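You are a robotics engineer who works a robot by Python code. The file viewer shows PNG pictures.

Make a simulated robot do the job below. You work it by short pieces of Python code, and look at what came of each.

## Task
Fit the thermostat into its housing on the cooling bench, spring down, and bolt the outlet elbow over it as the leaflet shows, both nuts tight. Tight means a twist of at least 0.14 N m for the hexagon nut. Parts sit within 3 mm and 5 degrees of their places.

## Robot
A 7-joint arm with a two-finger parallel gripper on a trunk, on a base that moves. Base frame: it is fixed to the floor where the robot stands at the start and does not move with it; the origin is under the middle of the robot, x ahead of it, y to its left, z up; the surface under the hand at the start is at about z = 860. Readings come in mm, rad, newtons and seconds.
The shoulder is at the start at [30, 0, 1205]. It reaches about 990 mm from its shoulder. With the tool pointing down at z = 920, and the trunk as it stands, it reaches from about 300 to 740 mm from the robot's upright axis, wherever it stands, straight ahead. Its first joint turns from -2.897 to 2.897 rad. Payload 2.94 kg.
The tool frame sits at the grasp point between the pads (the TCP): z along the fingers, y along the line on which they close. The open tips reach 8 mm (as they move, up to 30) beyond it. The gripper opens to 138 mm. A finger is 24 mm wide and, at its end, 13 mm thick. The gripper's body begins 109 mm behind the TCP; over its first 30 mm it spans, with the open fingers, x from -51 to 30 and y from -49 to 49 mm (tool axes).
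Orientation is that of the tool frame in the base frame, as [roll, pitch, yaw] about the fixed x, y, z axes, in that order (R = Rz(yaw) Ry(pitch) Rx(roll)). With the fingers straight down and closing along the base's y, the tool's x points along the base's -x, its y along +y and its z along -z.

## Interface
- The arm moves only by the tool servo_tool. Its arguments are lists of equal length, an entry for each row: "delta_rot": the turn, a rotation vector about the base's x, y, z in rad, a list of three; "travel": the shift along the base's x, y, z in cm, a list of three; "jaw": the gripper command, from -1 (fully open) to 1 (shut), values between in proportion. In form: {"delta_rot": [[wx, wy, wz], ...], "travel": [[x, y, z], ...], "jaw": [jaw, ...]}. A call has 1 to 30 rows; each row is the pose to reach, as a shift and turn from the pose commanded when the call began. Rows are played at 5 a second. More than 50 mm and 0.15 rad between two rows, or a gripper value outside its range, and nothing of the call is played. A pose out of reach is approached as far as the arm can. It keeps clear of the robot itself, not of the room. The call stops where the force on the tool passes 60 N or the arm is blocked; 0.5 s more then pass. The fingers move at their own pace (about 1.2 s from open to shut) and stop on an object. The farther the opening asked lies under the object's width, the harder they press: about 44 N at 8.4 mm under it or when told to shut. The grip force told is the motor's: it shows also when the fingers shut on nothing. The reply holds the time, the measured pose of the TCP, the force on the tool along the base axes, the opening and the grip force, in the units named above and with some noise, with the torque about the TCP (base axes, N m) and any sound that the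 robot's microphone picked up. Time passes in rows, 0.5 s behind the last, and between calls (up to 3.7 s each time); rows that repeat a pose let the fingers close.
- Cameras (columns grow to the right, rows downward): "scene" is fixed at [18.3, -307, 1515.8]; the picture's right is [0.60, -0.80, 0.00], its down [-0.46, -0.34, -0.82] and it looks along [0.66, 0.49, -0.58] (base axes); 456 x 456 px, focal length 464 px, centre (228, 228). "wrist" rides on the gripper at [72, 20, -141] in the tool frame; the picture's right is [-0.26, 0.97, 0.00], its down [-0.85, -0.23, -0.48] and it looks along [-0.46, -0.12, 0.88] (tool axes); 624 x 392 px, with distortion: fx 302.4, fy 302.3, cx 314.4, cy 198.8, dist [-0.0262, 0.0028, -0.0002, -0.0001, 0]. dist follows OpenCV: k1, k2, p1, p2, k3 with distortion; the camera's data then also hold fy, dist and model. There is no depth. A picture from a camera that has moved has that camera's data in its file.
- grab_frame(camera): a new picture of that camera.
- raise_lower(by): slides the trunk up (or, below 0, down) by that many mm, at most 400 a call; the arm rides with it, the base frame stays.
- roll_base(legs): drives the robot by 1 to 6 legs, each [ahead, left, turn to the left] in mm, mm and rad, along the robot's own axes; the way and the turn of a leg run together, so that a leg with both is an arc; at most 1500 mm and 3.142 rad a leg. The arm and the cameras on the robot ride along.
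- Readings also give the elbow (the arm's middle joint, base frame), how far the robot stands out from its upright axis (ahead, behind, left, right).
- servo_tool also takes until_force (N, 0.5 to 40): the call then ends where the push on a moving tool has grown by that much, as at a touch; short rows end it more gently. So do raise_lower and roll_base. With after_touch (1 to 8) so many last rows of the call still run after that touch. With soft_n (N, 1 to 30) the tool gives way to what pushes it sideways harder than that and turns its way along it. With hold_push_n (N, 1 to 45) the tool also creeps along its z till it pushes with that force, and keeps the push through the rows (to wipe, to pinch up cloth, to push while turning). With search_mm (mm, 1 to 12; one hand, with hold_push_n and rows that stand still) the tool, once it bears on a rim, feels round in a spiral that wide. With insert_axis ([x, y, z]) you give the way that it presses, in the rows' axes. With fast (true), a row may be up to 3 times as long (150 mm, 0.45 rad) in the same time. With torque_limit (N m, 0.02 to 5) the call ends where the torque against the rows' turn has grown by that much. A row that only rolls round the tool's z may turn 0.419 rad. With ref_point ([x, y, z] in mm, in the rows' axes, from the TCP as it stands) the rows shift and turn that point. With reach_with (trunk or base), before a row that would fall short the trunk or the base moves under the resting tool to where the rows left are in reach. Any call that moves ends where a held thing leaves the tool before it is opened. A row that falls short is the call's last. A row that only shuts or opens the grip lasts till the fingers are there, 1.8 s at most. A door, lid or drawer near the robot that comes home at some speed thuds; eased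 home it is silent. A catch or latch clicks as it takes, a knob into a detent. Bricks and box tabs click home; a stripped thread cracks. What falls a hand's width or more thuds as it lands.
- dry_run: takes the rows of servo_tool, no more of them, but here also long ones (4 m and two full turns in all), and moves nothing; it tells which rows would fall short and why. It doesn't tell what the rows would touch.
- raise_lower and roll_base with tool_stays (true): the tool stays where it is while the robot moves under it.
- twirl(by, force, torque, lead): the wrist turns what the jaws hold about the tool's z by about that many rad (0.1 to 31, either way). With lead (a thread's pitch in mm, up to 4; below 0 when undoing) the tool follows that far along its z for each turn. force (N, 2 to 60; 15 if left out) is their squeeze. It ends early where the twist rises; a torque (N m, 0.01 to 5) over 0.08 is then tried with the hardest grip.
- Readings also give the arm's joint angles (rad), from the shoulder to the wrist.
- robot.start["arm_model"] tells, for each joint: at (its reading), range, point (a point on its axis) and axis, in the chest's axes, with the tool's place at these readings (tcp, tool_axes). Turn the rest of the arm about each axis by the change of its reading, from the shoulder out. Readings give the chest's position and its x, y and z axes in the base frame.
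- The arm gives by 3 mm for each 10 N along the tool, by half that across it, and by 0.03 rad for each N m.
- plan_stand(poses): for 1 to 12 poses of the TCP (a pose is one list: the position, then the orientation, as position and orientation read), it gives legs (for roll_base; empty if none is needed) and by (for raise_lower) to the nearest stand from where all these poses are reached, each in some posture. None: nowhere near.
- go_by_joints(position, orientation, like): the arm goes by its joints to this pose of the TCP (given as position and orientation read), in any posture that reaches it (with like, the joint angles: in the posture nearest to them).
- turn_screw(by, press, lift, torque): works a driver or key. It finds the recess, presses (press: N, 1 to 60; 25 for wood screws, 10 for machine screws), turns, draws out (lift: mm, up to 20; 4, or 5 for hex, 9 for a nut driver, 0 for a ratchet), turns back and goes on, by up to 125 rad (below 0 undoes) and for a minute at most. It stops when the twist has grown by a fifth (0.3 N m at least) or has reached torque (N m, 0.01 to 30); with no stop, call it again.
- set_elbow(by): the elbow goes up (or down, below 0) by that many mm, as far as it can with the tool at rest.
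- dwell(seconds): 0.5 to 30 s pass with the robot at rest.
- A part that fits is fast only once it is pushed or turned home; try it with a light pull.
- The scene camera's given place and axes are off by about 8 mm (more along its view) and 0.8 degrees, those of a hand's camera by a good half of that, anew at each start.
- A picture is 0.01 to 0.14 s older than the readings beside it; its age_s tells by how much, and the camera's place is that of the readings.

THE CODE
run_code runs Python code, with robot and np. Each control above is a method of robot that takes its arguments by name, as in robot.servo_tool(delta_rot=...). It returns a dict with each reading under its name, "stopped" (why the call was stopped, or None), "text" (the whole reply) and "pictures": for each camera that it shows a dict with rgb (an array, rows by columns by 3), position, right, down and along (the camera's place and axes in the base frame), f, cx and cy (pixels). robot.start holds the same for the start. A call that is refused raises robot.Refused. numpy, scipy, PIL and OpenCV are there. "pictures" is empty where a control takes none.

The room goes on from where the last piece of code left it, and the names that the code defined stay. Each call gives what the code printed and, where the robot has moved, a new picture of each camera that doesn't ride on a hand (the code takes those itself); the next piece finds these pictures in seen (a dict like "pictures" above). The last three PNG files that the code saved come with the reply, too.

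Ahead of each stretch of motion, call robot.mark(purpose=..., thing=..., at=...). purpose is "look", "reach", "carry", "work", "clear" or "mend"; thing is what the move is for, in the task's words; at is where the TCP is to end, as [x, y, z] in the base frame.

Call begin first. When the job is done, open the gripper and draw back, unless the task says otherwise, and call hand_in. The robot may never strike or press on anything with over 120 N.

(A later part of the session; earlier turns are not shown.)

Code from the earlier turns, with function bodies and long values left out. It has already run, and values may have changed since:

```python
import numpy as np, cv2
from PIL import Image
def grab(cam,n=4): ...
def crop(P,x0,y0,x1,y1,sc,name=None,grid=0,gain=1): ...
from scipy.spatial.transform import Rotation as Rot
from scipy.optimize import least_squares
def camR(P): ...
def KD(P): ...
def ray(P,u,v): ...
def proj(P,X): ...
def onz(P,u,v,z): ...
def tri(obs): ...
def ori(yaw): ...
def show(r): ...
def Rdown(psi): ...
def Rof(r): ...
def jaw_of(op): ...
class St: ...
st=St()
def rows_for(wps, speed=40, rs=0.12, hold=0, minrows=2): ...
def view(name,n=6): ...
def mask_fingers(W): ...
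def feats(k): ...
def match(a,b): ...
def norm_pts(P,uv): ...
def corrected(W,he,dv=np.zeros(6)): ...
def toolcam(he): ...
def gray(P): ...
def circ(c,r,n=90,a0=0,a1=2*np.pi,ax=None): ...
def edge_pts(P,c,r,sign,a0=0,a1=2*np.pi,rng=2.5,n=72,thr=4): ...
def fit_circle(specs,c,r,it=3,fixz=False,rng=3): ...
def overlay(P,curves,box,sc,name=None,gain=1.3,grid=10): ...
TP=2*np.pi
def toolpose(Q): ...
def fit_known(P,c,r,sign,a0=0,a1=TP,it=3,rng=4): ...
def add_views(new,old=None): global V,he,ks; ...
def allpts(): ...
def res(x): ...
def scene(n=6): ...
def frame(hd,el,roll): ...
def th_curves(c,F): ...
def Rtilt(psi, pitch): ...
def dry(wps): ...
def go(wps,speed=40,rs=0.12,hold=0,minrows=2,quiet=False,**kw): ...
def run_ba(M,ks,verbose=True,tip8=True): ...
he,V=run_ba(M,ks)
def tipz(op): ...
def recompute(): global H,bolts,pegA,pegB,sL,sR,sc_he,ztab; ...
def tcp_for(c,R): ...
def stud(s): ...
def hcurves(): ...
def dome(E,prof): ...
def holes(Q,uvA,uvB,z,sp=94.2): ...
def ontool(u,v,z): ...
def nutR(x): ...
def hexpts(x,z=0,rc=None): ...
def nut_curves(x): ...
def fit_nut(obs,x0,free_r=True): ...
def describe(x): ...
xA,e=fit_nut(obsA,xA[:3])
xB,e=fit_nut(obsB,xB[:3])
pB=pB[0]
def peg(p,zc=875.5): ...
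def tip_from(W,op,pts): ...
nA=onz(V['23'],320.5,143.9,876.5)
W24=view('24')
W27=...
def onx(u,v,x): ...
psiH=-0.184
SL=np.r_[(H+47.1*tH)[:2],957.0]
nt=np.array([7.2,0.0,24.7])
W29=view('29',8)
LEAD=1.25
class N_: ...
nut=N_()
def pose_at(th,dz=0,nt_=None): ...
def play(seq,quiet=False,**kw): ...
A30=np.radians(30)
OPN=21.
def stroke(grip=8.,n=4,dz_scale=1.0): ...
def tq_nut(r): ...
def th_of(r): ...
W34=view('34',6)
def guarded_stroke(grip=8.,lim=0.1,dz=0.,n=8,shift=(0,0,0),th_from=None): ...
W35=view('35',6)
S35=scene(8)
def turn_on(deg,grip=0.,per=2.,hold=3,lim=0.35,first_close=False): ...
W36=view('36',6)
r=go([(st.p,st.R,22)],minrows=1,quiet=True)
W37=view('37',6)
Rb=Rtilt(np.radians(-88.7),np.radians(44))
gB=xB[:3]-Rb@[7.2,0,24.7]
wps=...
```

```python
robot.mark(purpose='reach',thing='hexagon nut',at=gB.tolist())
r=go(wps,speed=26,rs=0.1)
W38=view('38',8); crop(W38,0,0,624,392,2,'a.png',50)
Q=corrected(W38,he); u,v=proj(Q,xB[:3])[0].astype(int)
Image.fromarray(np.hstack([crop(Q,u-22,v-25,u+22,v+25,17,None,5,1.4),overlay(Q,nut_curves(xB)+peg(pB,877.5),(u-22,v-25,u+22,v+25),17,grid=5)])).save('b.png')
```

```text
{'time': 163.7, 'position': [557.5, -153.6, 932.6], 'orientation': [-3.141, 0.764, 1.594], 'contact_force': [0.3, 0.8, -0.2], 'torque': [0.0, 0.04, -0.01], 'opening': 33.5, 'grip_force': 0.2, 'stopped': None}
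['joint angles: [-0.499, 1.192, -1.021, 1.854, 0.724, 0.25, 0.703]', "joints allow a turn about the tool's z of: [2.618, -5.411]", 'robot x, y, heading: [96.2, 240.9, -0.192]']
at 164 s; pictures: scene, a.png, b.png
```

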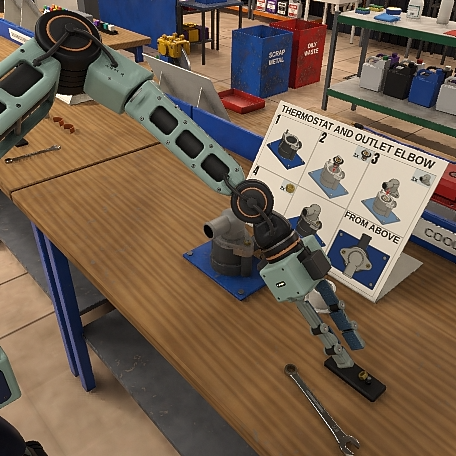

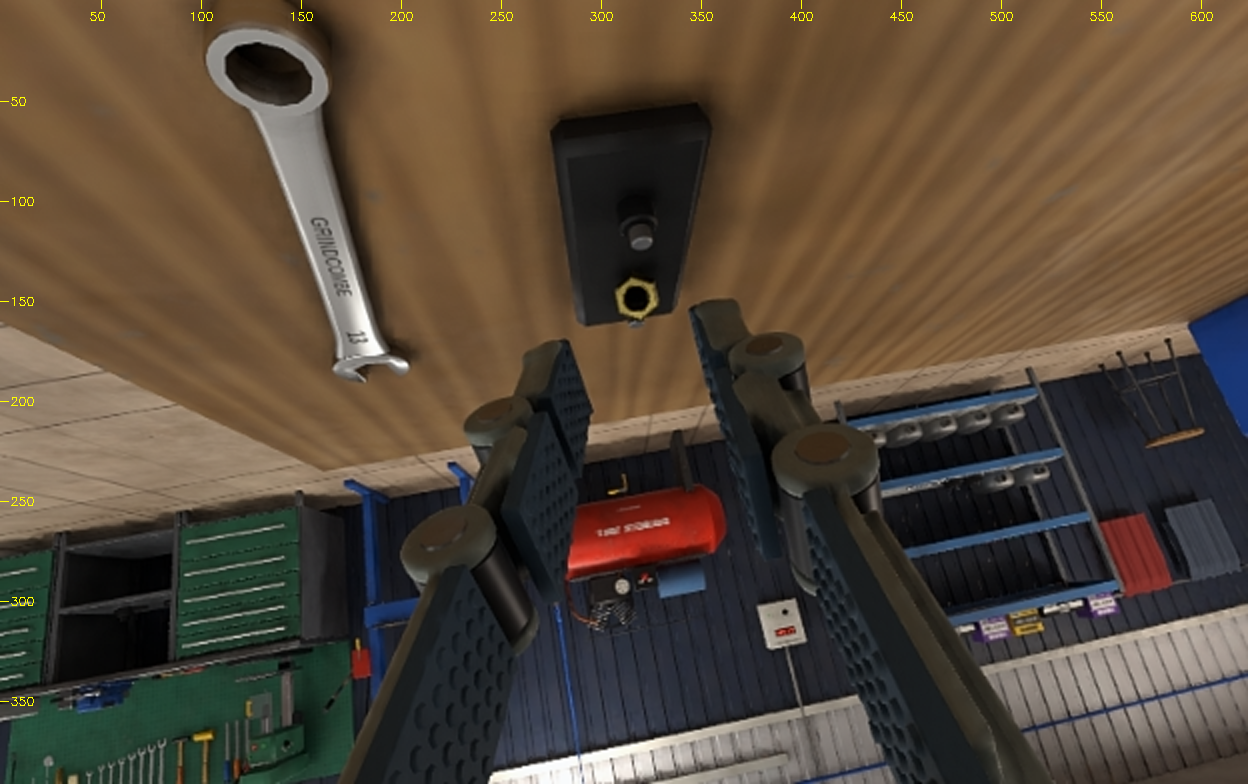

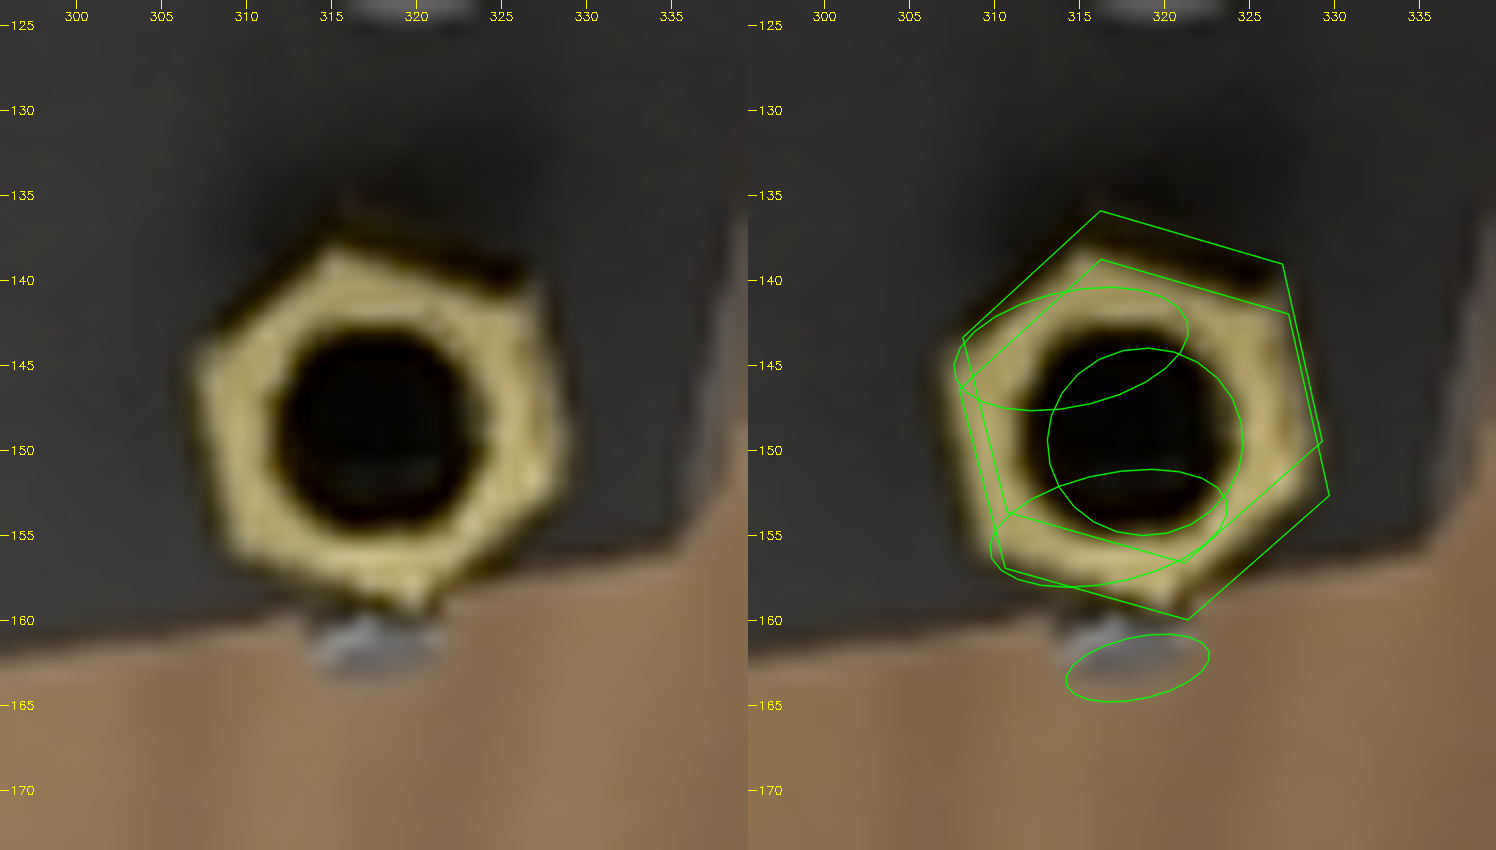

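```python
V['38']=corrected(W38,he)
def sd_poly(pts,G):
    h=cv2.convexHull(pts.astype(np.float32))[:,0].astype(float); c=h.mean(0); d=np.full(len(G),-1e9)
    for a,b in zip(h,np.roll(h,-1,0)):
        e=b-a; L=np.linalg.norm(e)
        if L<1e-6: continue
        n=np.array([e[1],-e[0]])/L; n*=np.sign(n@(a-c)); d=np.maximum(d,(G-a)@n)
    return d
def nut_img(P,x,shape,sh,G):
    rc,h,rh=shape; R=nutR(x)
    top=proj(P,hexpts(x,0,rc))+sh; bot=proj(P,hexpts(x,-h,rc))+sh
    c1=proj(P,circ(x[:3],rh,32,ax=R))+sh; c2=proj(P,circ(x[:3]-h*R[:,2],rh,32,ax=R))+sh
    f=lambda d: 1/(1+np.exp(np.clip(d/.33,-30,30)))
    sil=f(sd_poly(np.r_[top,bot],G)); tp=f(sd_poly(top,G)); h1=f(sd_poly(c1,G)); h2=f(sd_poly(c2,G))
    return np.c_[tp*(1-h1),h1*(1-h2),sil*(1-tp),h1*h2,1-sil]
def patch(P,X,rad):
    c=proj(P,X)[0]; uu,vv=np.meshgrid(np.arange(int(c[0]-rad),int(c[0]+rad)+1),np.arange(int(c[1]-rad),int(c[1]+rad)+1)); G=np.c_[uu.ravel(),vv.ravel()]
    G=G[np.linalg.norm(G-c,axis=1)<rad]; im=P['rgb'].astype(float)[G[:,1],G[:,0]]
    return G.astype(float),(im[:,0]+im[:,1])/2-im[:,2]
def fit_photo(vs,x0,shape0,fix_shape=False,flat=False):
    D=[patch(V[k],x0[:3],302/np.linalg.norm(V[k]['position']-x0[:3])*11.5) for k in vs]
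    def res(z):
        x=np.r_[x0[:3],(0,0) if flat else z[:2],z[2]]; shape=shape0 if fix_shape else z[3:6]; out=[(z[3:6]-shape0)*.1,(z[:2]-x0[3:5])*.1]
        for i,k in enumerate(vs):
            B=nut_img(V[k],x,shape,z[6+2*i:8+2*i],D[i][0]); co=np.linalg.solve(B.T@B+1e-3*np.eye(5),B.T@D[i][1]); out.append(B@co-D[i][1])
        return np.concatenate(out)
    s=least_squares(res,np.r_[x0[3:6],shape0,np.zeros(2*len(vs))],loss='soft_l1',f_scale=5,diff_step=None,x_scale=np.r_[.05,.05,.05,.3,.3,.3,np.ones(2*len(vs))],jac='3-point')
    x=np.r_[x0[:3],(0,0) if flat else s.x[:2],s.x[2]]; describe(x); print('   shape',s.x[3:6],'shifts',s.x[6:],'rms',np.sqrt(np.mean(s.fun**2)))
    return x,s.x[3:6]
xa=np.r_[nA,0,0,xA[5]]
_,shp=fit_photo(['23','2','6'],xa,np.array([7.5,6.5,4]),flat=True)
fit_photo(['23','2','6'],xa,shp,fix_shape=True)
for vs in (['23'],['38'],['28'],['23','2','6','28','38']): xb,_=fit_photo(vs,xB[:6],shp,fix_shape=True)
xb2,_=fit_photo(['23','2','6','28','38'],xB[:6],shp)
```

```text
top [ 574.97 -166.06  876.5 ] tilt 0.0 toward 0.0 flats (heading,elev) [(np.float64(20.2), np.float64(0.0)), (np.float64(80.2), np.float64(0.0)), (np.float64(140.2), np.float64(0.0))] []
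   shape [7.7  4.73 4.08] shifts [ 0.15  0.37 -0.4   0.28 -0.57  0.02] rms 7.2860701139887585
top [ 574.97 -166.06  876.5 ] tilt 0.9 toward -58.0 flats (heading,elev) [(np.float64(20.5), np.float64(-0.2)), (np.float64(80.5), np.float64(0.7)), (np.float64(140.5), np.float64(0.9))] []
   shape [7.7  4.73 4.08] shifts [ 0.15  0.46 -0.43  0.27 -0.6   0.03] rms 7.2837412763966025
top [ 558.04 -195.72  880.54] tilt 46.4 toward 96.0 flats (heading,elev) [(np.float64(47.5), np.float64(-34.8)), (np.float64(126.5), np.float64(-42.2)), (np.float64(-179.5), np.float64(-5.7))] []
   shape [7.7  4.73 4.08] shifts [-0.28  0.35] rms 4.422494689864477
top [ 558.04 -195.72  880.54] tilt 44.5 toward 93.4 flats (heading,elev) [(np.float64(49.8), np.float64(-35.4)), (np.float64(127.5), np.float64(-39.1)), (np.float64(-179.6), np.float64(-2.9))] []
   shape [7.7  4.73 4.08] shifts [-1.05 -0.63] rms 12.879724812101403
top [ 558.04 -195.72  880.54] tilt 57.2 toward 73.6 flats (heading,elev) [(np.float64(37.8), np.float64(-51.5)), (np.float64(129.4), np.float64(-41.0)), (np.float64(168.3), np.float64(7.3))] []
   shape [7.7  4.73 4.08] shifts [-0.17  0.42] rms 4.041955362542052
top [ 558.04 -195.72  880.54] tilt 46.6 toward 96.1 flats (heading,elev) [(np.float64(49.8), np.float64(-36.2)), (np.float64(129.4), np.float64(-41.5)), (np.float64(-177.8), np.float64(-4.2))] []
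   shape [7.7  4.73 4.08] shifts [-0.35  0.31 -0.45 -0.16 -0.19  0.22 -0.48  0.5  -1.03 -0.65] rms 8.545392244972303
top [ 558.04 -195.72  880.54] tilt 45.4 toward 94.8 flats (heading,elev) [(np.float64(49.9), np.float64(-35.7)), (np.float64(128.4), np.float64(-40.2)), (np.float64(-178.7), np.float64(-3.6))] []
   shape [7.58 5.46 4.1 ] shifts [-0.25  0.35 -0.43 -0.16 -0.19  0.2  -0.43  0.49 -1.05 -0.63] rms 8.456314026353413
at 164 s; pictures: none, as the robot has not moved
```

```python
Rn=nutR(xb2); n=Rn[:,2]
fl=[Rn@[np.cos(a),np.sin(a),0] for a in np.radians(np.arange(30,390,60))]; yb=max(fl,key=lambda f:f@Rb[:,1])
Rb2=np.c_[np.cross(yb,-n),yb,-n]; print(Rot.from_matrix(Rb2@Rb.T).as_rotvec()*57.3)
Q=V['38']; p,R=toolpose(Q)
cB,e=tri([(Q,*(proj(Q,xB[:3])[0]+[-1.05,-.63])),(V['23'],*(proj(V['23'],xB[:3])[0]+[-.25,.35]))]); print(cB,e,R.T@(cB-p))
cB=ray(Q,*(proj(Q,xB[:3])[0]+[-1.05,-.63])); cB=cB[0]+cB[1]*np.linalg.norm(xB[:3]-cB[0]); print(cB)
off=st.p-p; dR=st.R@R.T; print(off,Rot.from_matrix(dR).as_rotvec()*57.3)
Rc=dR@Rb2; g=cB-Rb2@[7.0,0,24.7]
r=go([(g+off-Rb2[:,2]*24,Rc,26),(g+off-Rb2[:,2]*9,Rc,22)],speed=8,until_force=3)
W39=view('39',8); V['39']=corrected(W39,he); p,R=toolpose(V['39']); print(R.T@(cB-p))
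Image.fromarray(np.hstack([crop(W24,275,135,355,205,10,None,5,1.4),crop(W39,275,135,355,205,10,None,5,1.4)])).save('a.png')
```

```text
[-1.18 -3.58 -0.02]
[ 557.86 -196.05  879.9 ] [0.45 0.45] [ 5.21  1.73 66.65]
[ 557.46 -195.44  880.05]
[ 1.91 -0.83  1.9 ] [-0.22 -0.01  0.04]
{'time': 165.9, 'position': [557.2, -175.9, 910.1], 'orientation': [3.059, 0.793, 1.539], 'contact_force': [-0.3, 0.1, 0.0], 'torque': [0.01, 0.0, -0.03], 'opening': 21.5, 'grip_force': 0.4, 'stopped': None}
['joint angles: [-0.412, 1.203, -0.934, 1.847, 0.756, 0.105, 0.689]', "joints allow a turn about the tool's z of: [2.793, -5.585]", 'robot x, y, heading: [96.2, 240.9, -0.192]']
[ 7.98 -0.31 35.23]
at 166 s; pictures: scene, a.png
```

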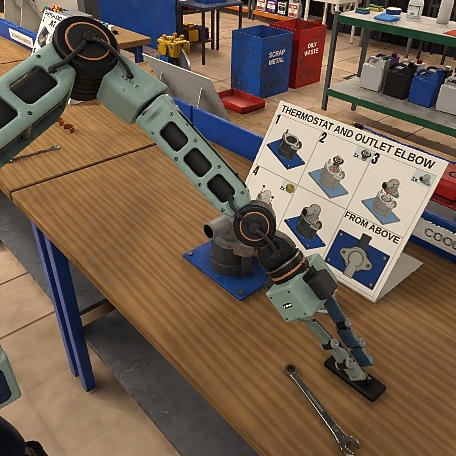

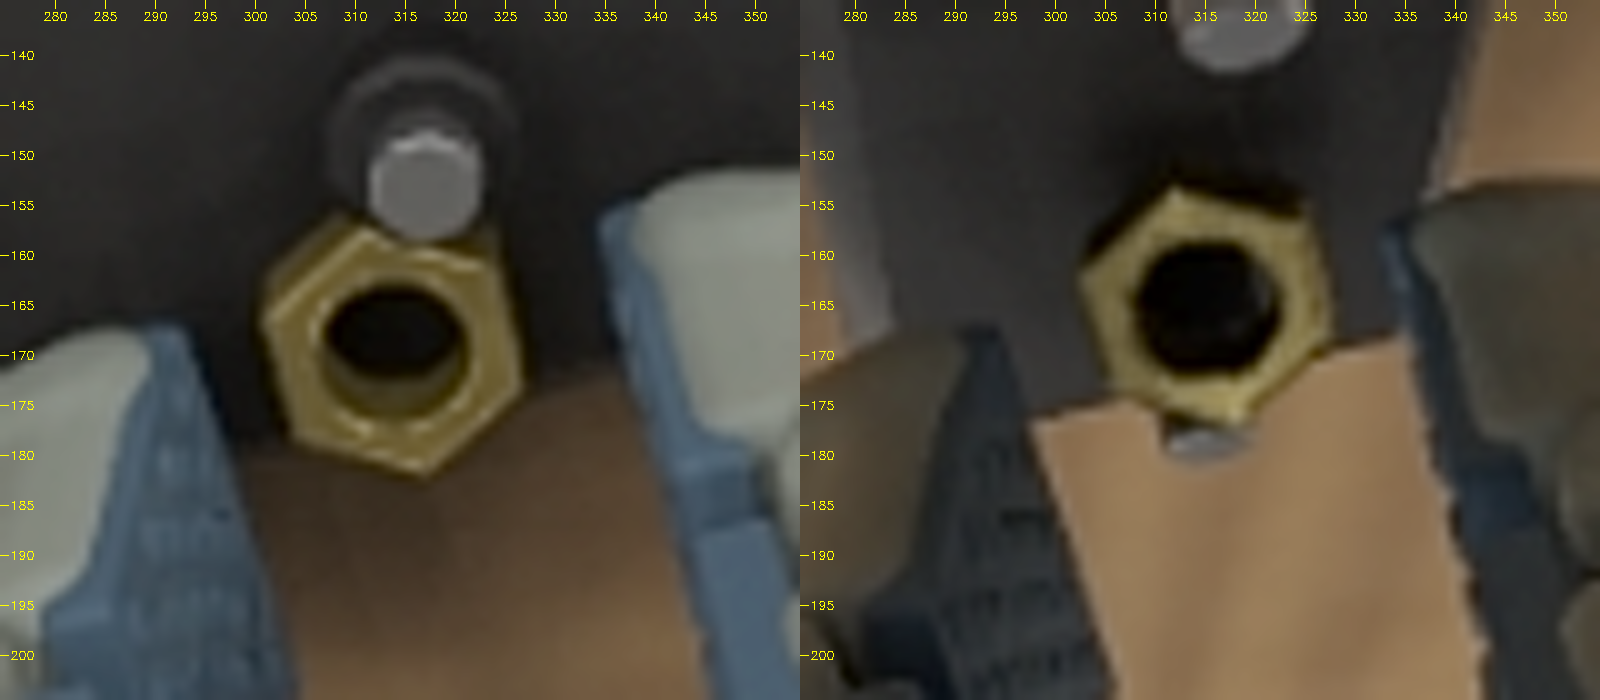

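```python
T=dict(toolcam(he)); n_t=ontool(315.2,165.2,34.5); print(n_t)
d=Rb2@(n_t-[7.1,0,24.9]); p0=st.p.copy()
r=go([(p0+d,Rc,22)],speed=2,until_force=2.5)
if r['stopped']: st.R=Rc
W40=view('40',4)
r=go([(st.p,Rc,7)],minrows=1,hold=1)
W41=view('41',4)
robot.mark(purpose='carry',thing='hexagon nut',at=[675,205,985])
ims=[W40,W41]
if 11.5<r['opening']<14.5:
    r=go([(st.p-Rb2[:,2]*12+[0,0,8],Rc,7)],speed=7)
    W42=view('42',8); ims+=[W42,W27]
ims=[crop(w,285,145,345,200,12,None,5,1.5) for w in ims]
Image.fromarray(np.vstack([np.hstack(ims[i:i+2]) for i in range(0,len(ims),2)])).save('a.png')
```

```text
[ 7.3  -0.07 34.5 ]
{'time': 167.6, 'position': [557.4, -184.0, 903.2], 'orientation': [3.059, 0.793, 1.54], 'contact_force': [-0.4, 1.1, -0.6], 'torque': [-0.01, 0.01, 0.0], 'opening': 21.5, 'grip_force': 0.0, 'stopped': None}
['joint angles: [-0.386, 1.215, -0.918, 1.826, 0.756, 0.094, 0.688]', "joints allow a turn about the tool's z of: [2.793, -5.585]", 'robot x, y, heading: [96.2, 240.9, -0.192]']
{'time': 168.5, 'position': [557.4, -184.0, 903.2], 'orientation': [3.059, 0.793, 1.54], 'contact_force': [0.2, 0.0, 0.4], 'torque': [0.0, 0.04, 0.0], 'opening': 13.1, 'grip_force': 22.9, 'stopped': None}
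['mean force: [0.18, 0.12, -0.05]', 'joint angles: [-0.386, 1.215, -0.918, 1.826, 0.756, 0.094, 0.688]', "joints allow a turn about the tool's z of: [2.793, -5.585]", 'robot x, y, heading: [96.2, 240.9, -0.192]']
{'time': 169.8, 'position': [557.4, -175.3, 919.1], 'orientation': [3.059, 0.793, 1.54], 'contact_force': [0.1, 0.2, 0.3], 'torque': [0.0, -0.01, -0.01], 'opening': 13.1, 'grip_force': 22.7, 'stopped': None}
['joint angles: [-0.424, 1.185, -0.946, 1.857, 0.749, 0.113, 0.686]', "joints allow a turn about the tool's z of: [2.793, -5.585]", 'robot x, y, heading: [96.2, 240.9, -0.192]']
at 170 s; pictures: scene, a.png
```

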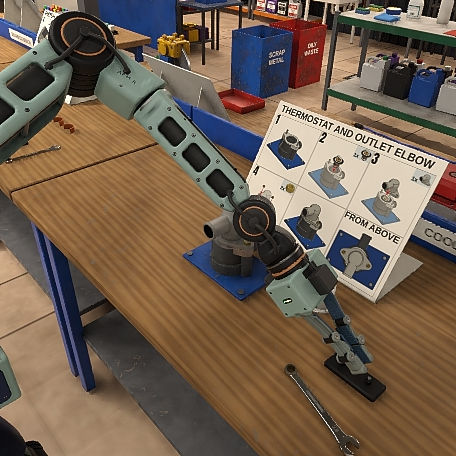

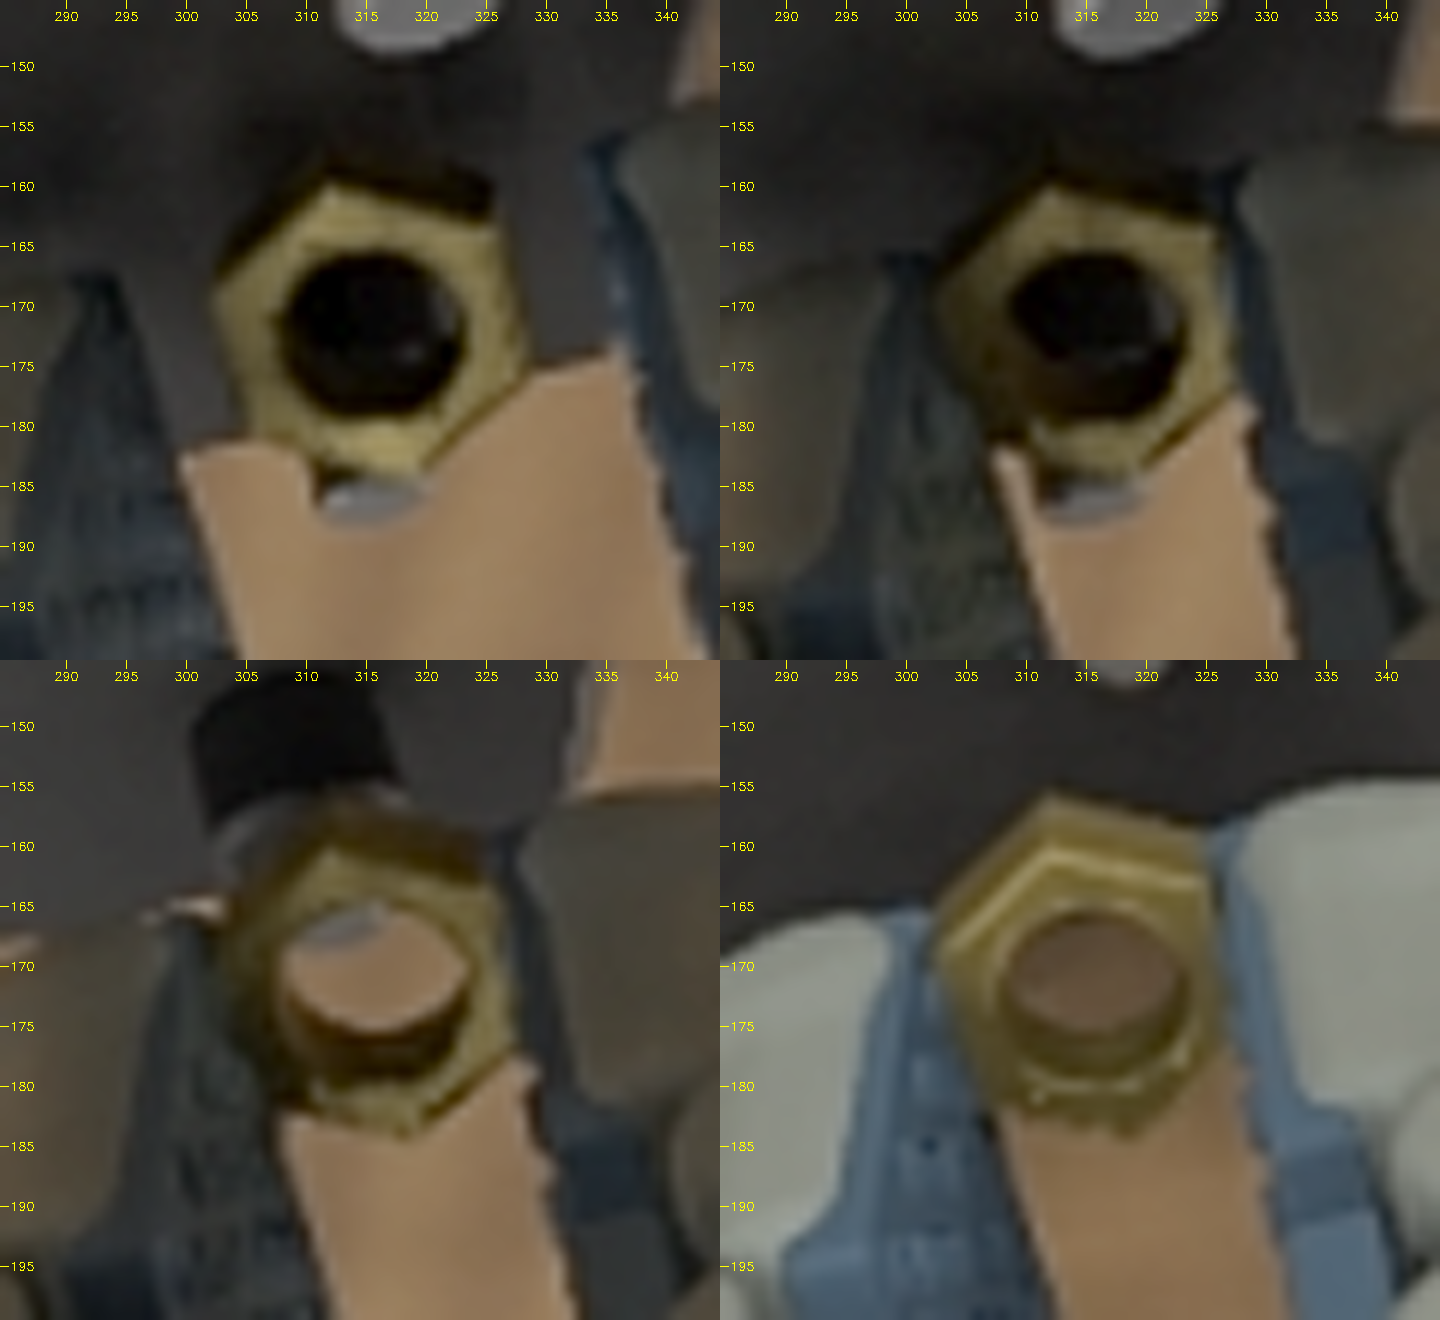

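```python
psi0=psiH+np.pi/2; Rs=Rdown(psi0+A30); off=np.array([0.8,0,-0.3])
g=SL+[0,0,6.5]-Rs@nt
robot.mark(purpose='carry',thing='hexagon nut',at=g.tolist())
wps=[([570,-120,985],Rtilt(np.radians(-60),np.radians(25)),7),([620,20,1048],Rdown(0.1),7),([668,175,1056],Rdown(1.5),7),(g+off+[0,2,50],Rs,7),(g+off+[0,0,10],Rs,7)]
dry(wps+[(g-[0,0,10],Rs,7),(g-[0,0,10],Rdown(psi0-A30),7)])
r=go(wps,speed=26,rs=0.125)
W43=view('43',8); crop(W43,0,0,624,392,2,'a.png',50)
add_views(['43'],['0','1','2','6','22','15','20','28'])
Q=V['43']; p,R=toolpose(Q); print('stud in tool',R.T@(SL-p),'tilt',Rot.from_matrix(R@Rs.T).as_rotvec()*1000, st.p-p)
Image.fromarray(np.hstack([crop(Q,293,140,338,190,16,None,5,1.4),overlay(Q,[circ(SL,3.4,24),circ(SL-[0,0,9.5],4.65,24)],(293,140,338,190),16,grid=5)])).save('b.png')
```

```text
would fall short: row 4, 5, 6, 7 (row 4: joint 6, 7 at its end (1 is at the shoulder); short by 5.0 mm and 0.663 rad; another posture of the arm reaches the last pose; with reach_with the robot looks for a place from which the rows are in reach)
Traceback (most recent call last):
  File "code64", line 7, in <module>
    r=go(wps,speed=26,rs=0.125)
  File "code24", line 5, in go
    r=robot.servo_tool(**rows,**kw); st.r=r; st.op=wps[-1][2]
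Refused: delta_rot must be a list of 1 to 30 entries
at 170 s; pictures: scene
```

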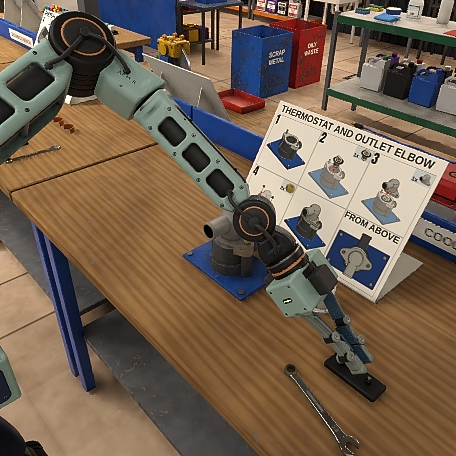

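```python
def dry(wps):
    tr=[((np.array(w[0])-st.p)/10).tolist() for w in wps]; dr=[]; last=np.zeros(3)
    for w in wps:
        v=Rot.from_matrix(w[1]@st.R.T).as_rotvec(); a=np.linalg.norm(v)
        if a>1e-6:
            v2=v*(1-TP/a)
            if np.linalg.norm(v2-last)<np.linalg.norm(v-last): v=v2
        last=v; dr.append(v.tolist())
    r=robot.dry_run(travel=tr,delta_rot=dr,jaw=[jaw_of(w[2]) for w in wps]); print(r['text']); return r
dry(wps+[(g-[0,0,10],Rs,7),(g-[0,0,10],Rdown(psi0-A30),7)])
```

```text
every row is in reach
at 170 s; pictures: scene
```

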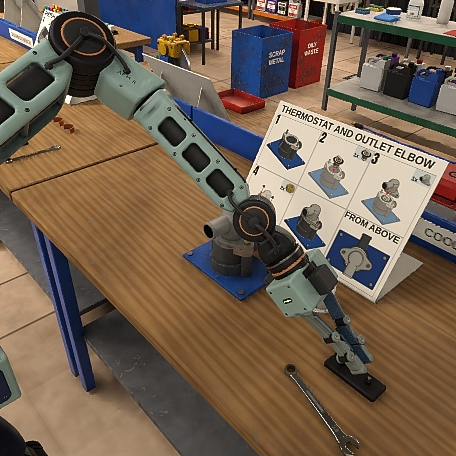

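```python
robot.mark(purpose='carry',thing='hexagon nut',at=g.tolist())
r=go(wps[:2],speed=26,rs=0.12)
assert not r['stopped']
r=go(wps[2:],speed=22,rs=0.12)
W43=view('43',8); crop(W43,0,0,624,392,2,'a.png',50)
add_views(['43'],['0','1','2','6','22','15','20','28'])
Q=V['43']; p,R=toolpose(Q); print('stud in tool',R.T@(SL-p),'tilt',Rot.from_matrix(R@Rs.T).as_rotvec()*1000, st.p-p)
Image.fromarray(np.hstack([crop(Q,293,140,338,190,16,None,5,1.4),overlay(Q,[circ(SL,3.4,24),circ(SL-[0,0,9.5],4.65,24)],(293,140,338,190),16,grid=5)])).save('b.png')
```

```text
{'time': 174.0, 'position': [621.0, 20.3, 1048.1], 'orientation': [-3.141, 0.001, -3.039], 'contact_force': [-0.3, -1.5, -0.6], 'torque': [-0.02, 0.0, -0.02], 'opening': 13.1, 'grip_force': 25.4, 'stopped': None}
['joint angles: [0.058, 0.606, -0.229, 1.555, 0.155, 0.998, -0.627]', "joints allow a turn about the tool's z of: [4.189, -3.142]", 'robot x, y, heading: [96.2, 240.9, -0.192]']
{'time': 178.3, 'position': [671.9, 204.6, 997.0], 'orientation': [-3.139, 0.0, -1.225], 'contact_force': [0.4, -1.0, 0.2], 'torque': [0.01, 0.0, 0.04], 'opening': 13.1, 'grip_force': 25.8, 'stopped': None}
['joint angles: [-0.002, 0.695, 0.19, 1.559, -0.157, 0.902, -1.861]', "joints allow a turn about the tool's z of: [5.585, -1.745]", 'robot x, y, heading: [96.2, 240.9, -0.192]']
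he [-2.99 -5.11 15.83] [-0.16 -1.41  1.78] sd [0.21 0.68 1.26] [1.09 0.9  1.04]
0 [-0.69  0.24  0.03] [1.15 0.31 0.02]
1 [ 0.53  0.02 -0.36] [ 1.5   1.49 -0.81]
2 [ 0.22 -0.16 -0.95] [ 0.62 -0.92  0.26]
3 [0.81 0.85 0.43] [ 0.67 -1.42 -1.21]
4 [-0.68 -1.07  0.83] [ 0.5  -0.44 -0.81]
6 [-0.3  -0.73  0.13] [-0.18 -2.04  0.76]
7 [-0.54  0.1   0.49] [ 0.34  1.27 -1.24]
8 [ 0.49 -0.01  0.18] [-0.81 -0.73  1.83]
15 [ 0.12 -0.1  -0.02] [-1.35  1.73  0.74]
16 [-0.49  0.22 -0.12] [ 0.2  -0.56 -0.18]
20 [ 0.43  0.14 -0.24] [ 1.9  -0.7   0.69]
22 [ 0.29  1.11 -0.2 ] [ 0.41  0.55 -0.02]
23 [-0.06 -0.1   0.05] [-1.23  0.96  0.53]
28 [ 0.5  -0.6  -0.06] [-0.47  1.16 -1.07]
43 [-0.62  0.11 -0.19] [-0.06  0.09  0.95]
pads [11.79  7.88 27.82 21.82] med 0.3909266442615179
stud in tool [ 7.8  -0.35 40.31] tilt [-1.53 -0.67  4.42] [ 1.39 -0.5   0.61]
at 178 s; pictures: scene, a.png, b.png
```

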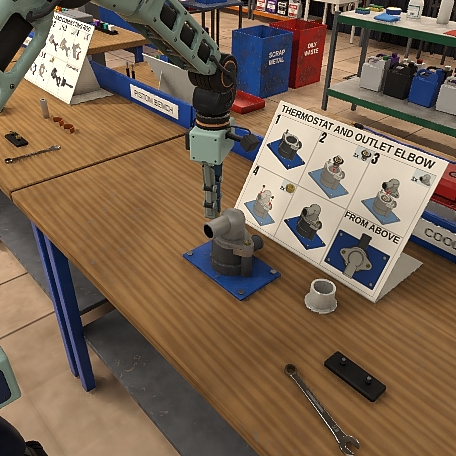

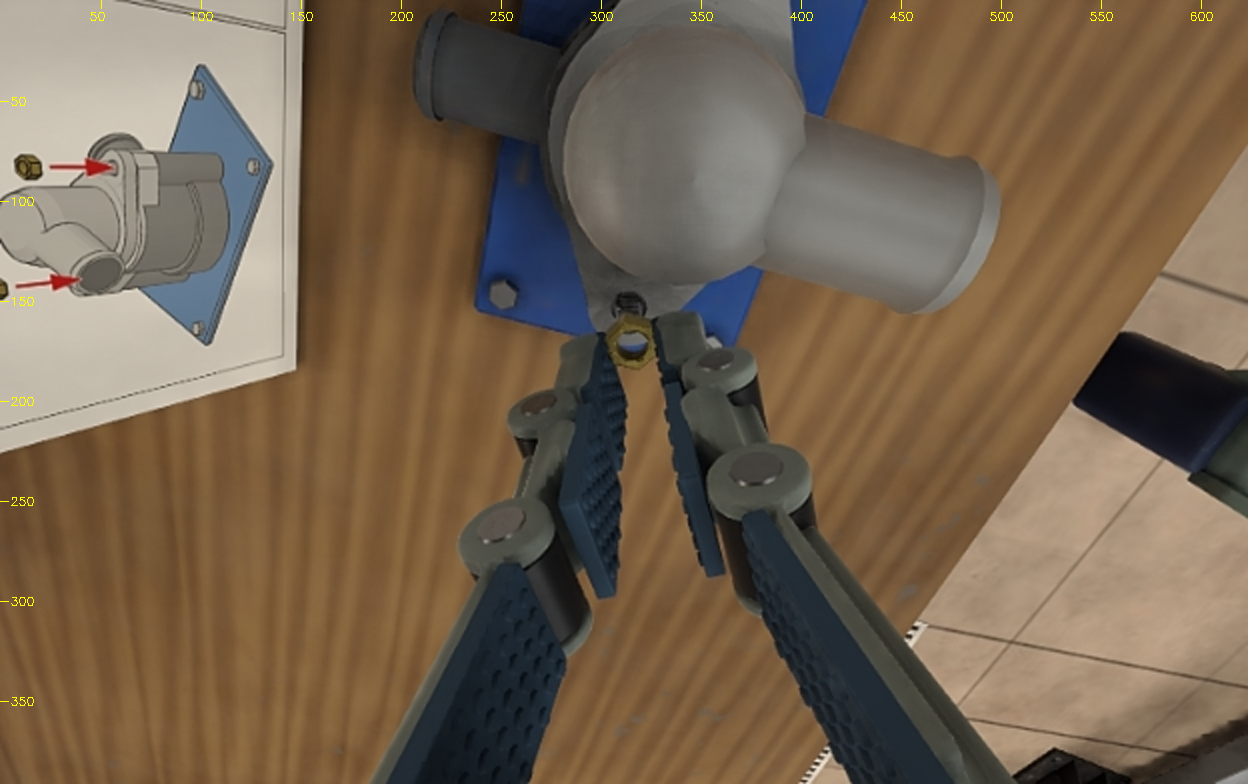

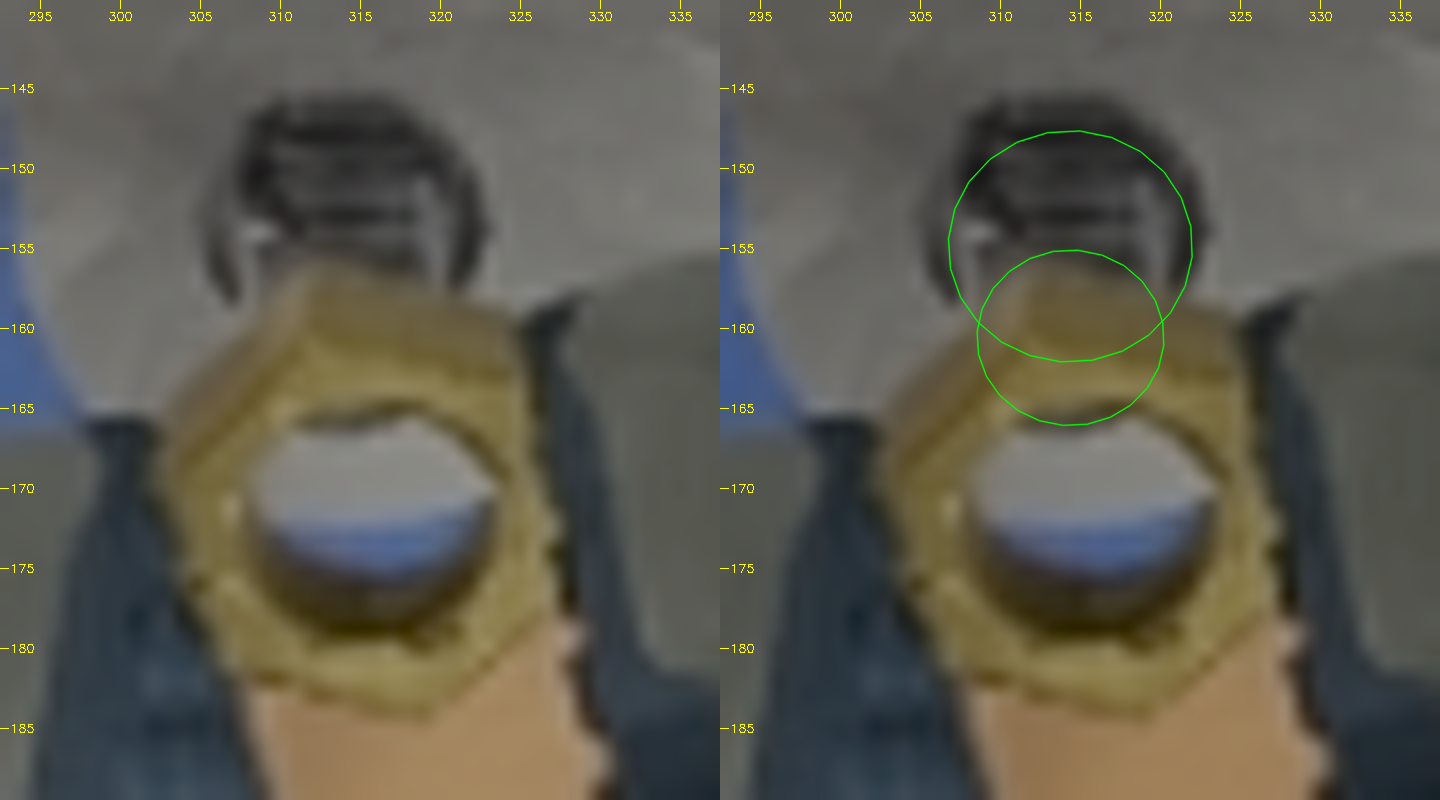

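```python
d=Rs@np.array([0.65,-0.6,0]); p0=st.p.copy(); z0=toolpose(V['43'])[0][2]
r=go([(p0+d+[0,0,-4],Rs,7),(p0+d+[0,0,-14.5],Rs,7)],speed=1.6,until_force=3.5)
if r['stopped']: st.R=Rs
W44=view('44',8); Q=corrected(W44,he); print('down',z0-toolpose(Q)[0][2], toolpose(Q)[0])
Image.fromarray(np.hstack([crop(W44,288,145,343,195,14,None,5,1.4),crop(W29,288,145,343,195,14,None,5,1.4)])).save('a.png')
```

```text
{'time': 180.9, 'position': [673.6, 205.2, 983.4], 'orientation': [-3.139, 0.0, -1.226], 'contact_force': [-0.2, 0.0, 1.6], 'torque': [0.03, 0.02, 0.0], 'opening': 13.1, 'grip_force': 26.1, 'stopped': None}
['joint angles: [-0.002, 0.716, 0.188, 1.562, -0.162, 0.878, -1.857]', "joints allow a turn about the tool's z of: [5.585, -1.745]", 'robot x, y, heading: [96.2, 240.9, -0.192]']
down 12.327115499098795 [672.5  205.57 984.97]
at 181 s; pictures: scene, a.png
```

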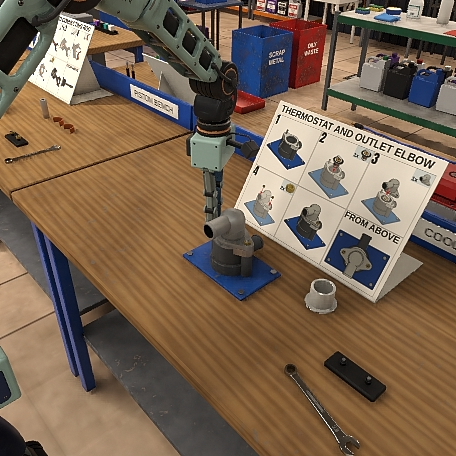

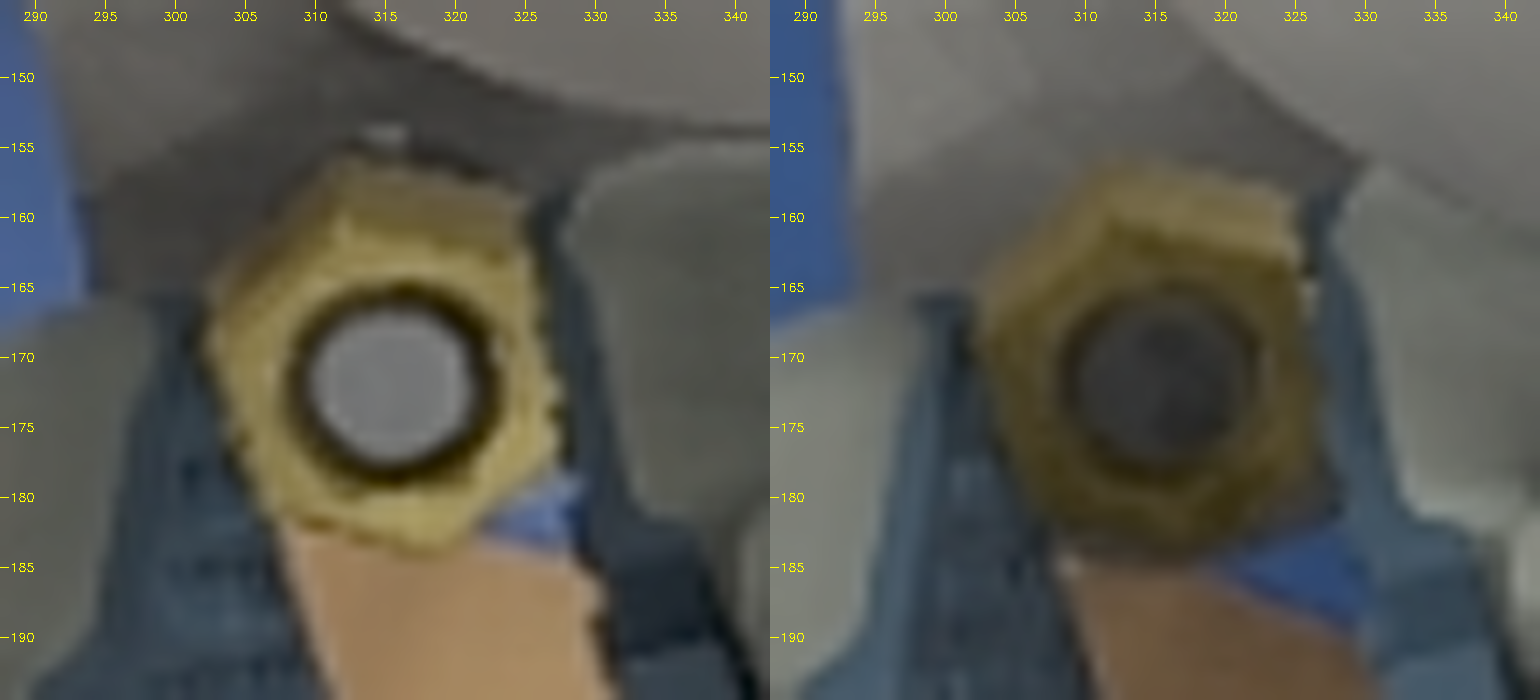

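```python
nut=N_(); nut.ax=st.p+Rs@nt+[0,0,0.2]; nut.psi0=psi0; nut.nt=nt.copy(); nut.turned=0.
robot.mark(purpose='work',thing='hexagon nut',at=pose_at(-A30,-4.5)[0].tolist())
seq=[(*pose_at(t,-LEAD*(A30-t)/TP),7) for t in np.linspace(A30,-A30,9)[1:]]
r=play(seq,torque_limit=0.12)
assert not r['stopped']
nut.ax[2]-=LEAD/6; nut.turned+=60
r=play(stroke(dz_scale=.9)+stroke(dz_scale=.9),fast=True)
W45=view('45',6); crop(W45,275,135,355,205,11,'a.png',5,1.4)
```

```text
{'time': 182.9, 'position': [680.0, 204.3, 984.4], 'orientation': [-3.138, -0.002, -2.273], 'contact_force': [1.3, -0.4, 2.7], 'torque': [-0.04, 0.0, 0.02], 'opening': 13.1, 'grip_force': 25.7, 'stopped': None}
['joint angles: [-0.164, 0.728, -0.045, 1.527, 0.037, 0.888, -0.949]', "joints allow a turn about the tool's z of: [4.538, -2.793]", 'robot x, y, heading: [96.2, 240.9, -0.194]']
{'time': 189.7, 'position': [679.8, 204.7, 982.0], 'orientation': [3.14, 0.001, -2.27], 'contact_force': [0.7, 0.2, -1.9], 'torque': [0.01, -0.05, 0.0], 'opening': 13.1, 'grip_force': 23.9, 'stopped': None}
['joint angles: [-0.154, 0.73, -0.033, 1.527, 0.035, 0.887, -0.955]', "joints allow a turn about the tool's z of: [4.538, -2.793]", 'robot x, y, heading: [96.2, 240.9, -0.192]']
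at 190 s; pictures: scene, a.png
```

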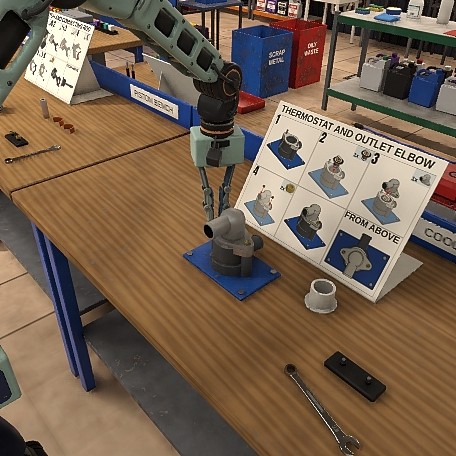

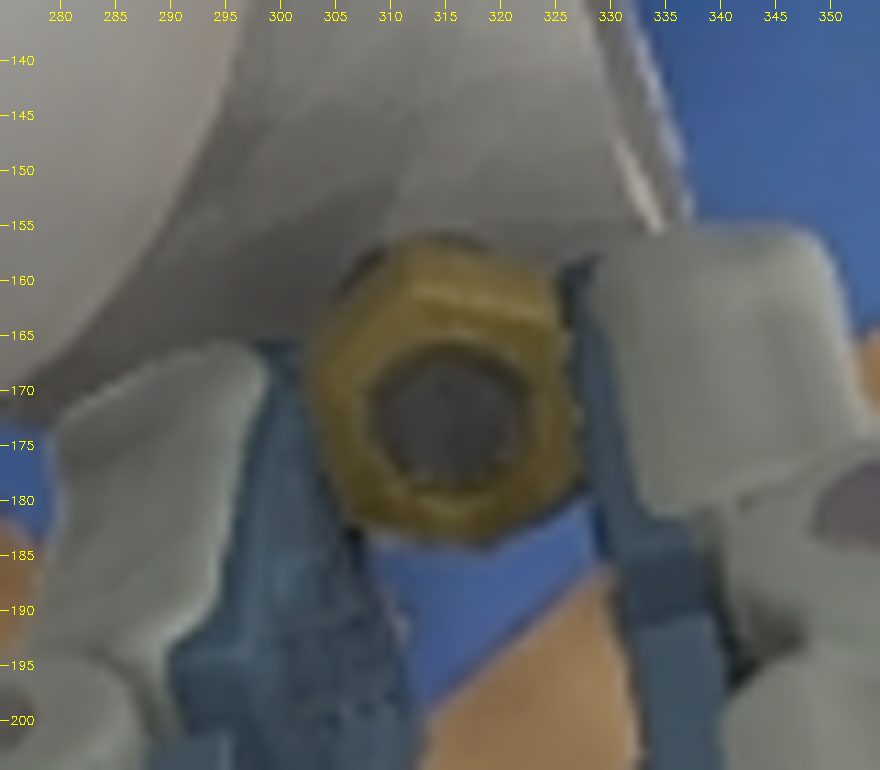

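```python
for i in range(9):
    r=play(stroke(dz_scale=.9)+stroke(dz_scale=.9),fast=True,quiet=True)
    print(nut.turned,r['position'],r['contact_force'],r['torque'],r['opening'],r['stopped'],[l for l in r['text'].split('\n') if 'heard' in l])
    if r['stopped'] or abs(tq_nut(r))>0.09 or abs(r['contact_force'][2])>6 or r['opening']>14: break
W46=view('46',6); Image.fromarray(np.hstack([crop(W46,280,135,350,200,11,None,5,1.4),crop(W34,280,135,350,200,11,None,5,1.4)])).save('a.png')
```

```text
300.0 [681.2, 204.0, 982.9] [2.8, 1.7, -0.2] [0.03, -0.1, 0.04] 13.1 None []
420.0 [681.8, 204.2, 983.5] [0.6, 0.2, -0.4] [0.01, -0.03, 0.0] 13.1 None []
540.0 [679.8, 205.5, 981.6] [0.4, -0.5, 0.0] [0.04, 0.05, 0.02] 13.1 None []
660.0 [679.6, 205.0, 981.8] [0.0, -1.1, -0.7] [0.01, -0.01, 0.01] 13.1 None []
780.0 [679.9, 205.4, 981.1] [0.5, 0.7, 0.3] [0.02, 0.0, -0.01] 13.1 None []
900.0 [680.0, 204.7, 980.3] [-0.7, 2.3, 0.8] [0.01, 0.01, -0.02] 13.1 None []
1020.0 [679.2, 203.6, 979.2] [-0.6, -0.4, -0.4] [-0.02, -0.02, -0.04] 13.1 None []
1140.0 [679.2, 203.4, 978.7] [-0.8, -2.9, 0.6] [-0.02, 0.02, 0.01] 13.1 None []
1260.0 [679.7, 204.3, 979.0] [0.5, 0.2, -0.8] [0.03, -0.04, -0.01] 13.1 None []
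at 248 s; pictures: scene, a.png
```

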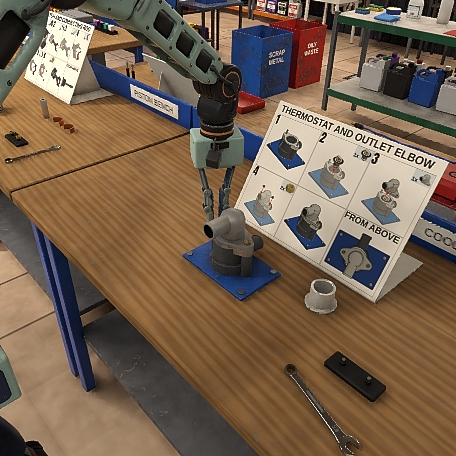

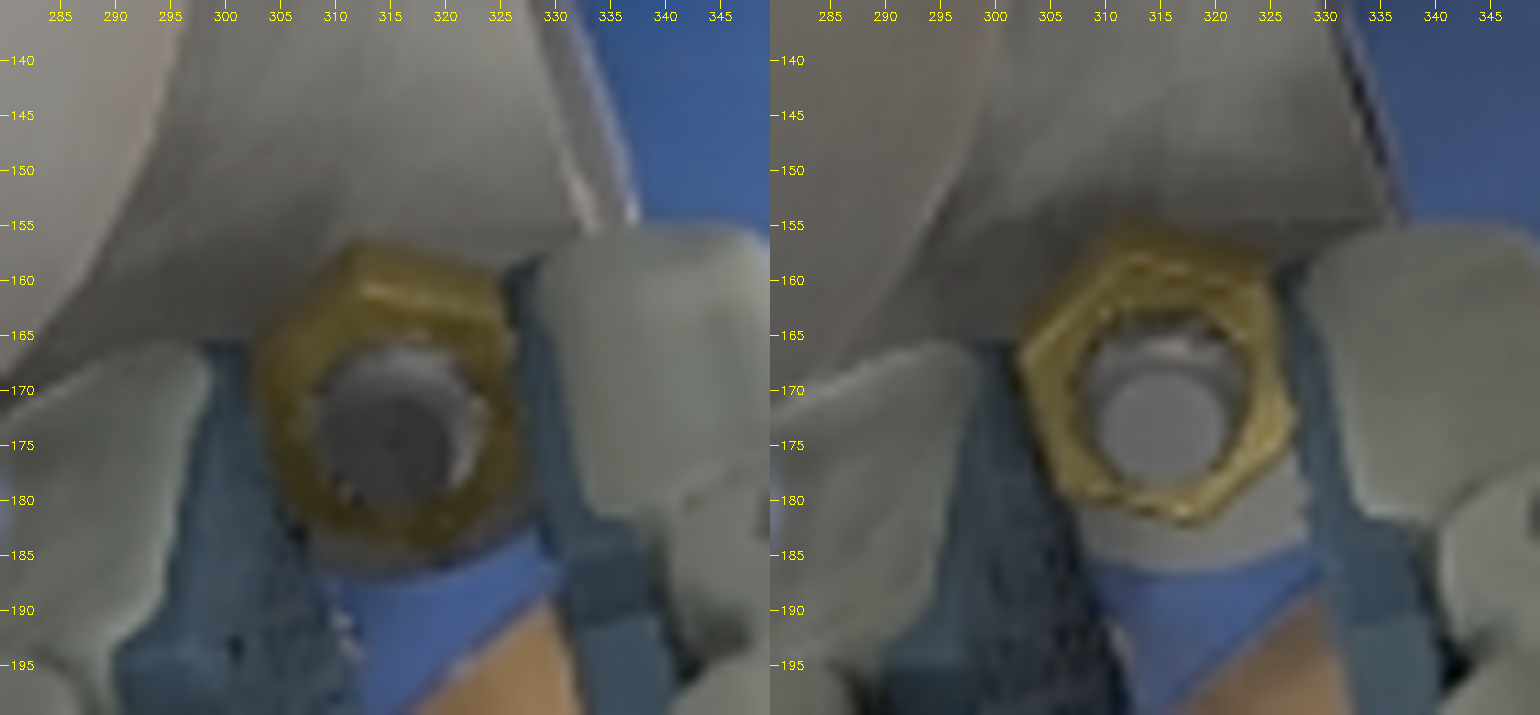

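```python
for i in range(8):
    r=guarded_stroke()
    if r['stopped'] or abs(tq_nut(r))>0.09 or abs(r['contact_force'][2])>6 or r['opening']>14: break
W47=view('47',6); crop(W47,280,135,350,200,11,'a.png',5,1.4)
```

```text
1320 at -29.9 13.1 [0.2, 0.5, 2.1] [679.5, 203.9, 979.0] [-0.5, 0.7, 2.6] [-0.02, 0.02, 0.04] 0.046 13.1 None []
1380 at -30.0 13.1 [0.3, 0.8, -0.1] [679.7, 203.7, 979.7] [0.2, 0.2, 0.5] [0.01, 0.0, 0.03] 0.03 13.1 None []
1412 at -2.4 13.1 [-0.6, 0.3, 0.6] [677.1, 206.9, 977.5] [0.3, 0.5, -0.1] [-0.01, 0.04, -0.05] -0.051 13.1 stopped in row 5: the torque grew by the amount asked; the commanded pose is now the measured one []
at 261 s; pictures: scene, a.png
```

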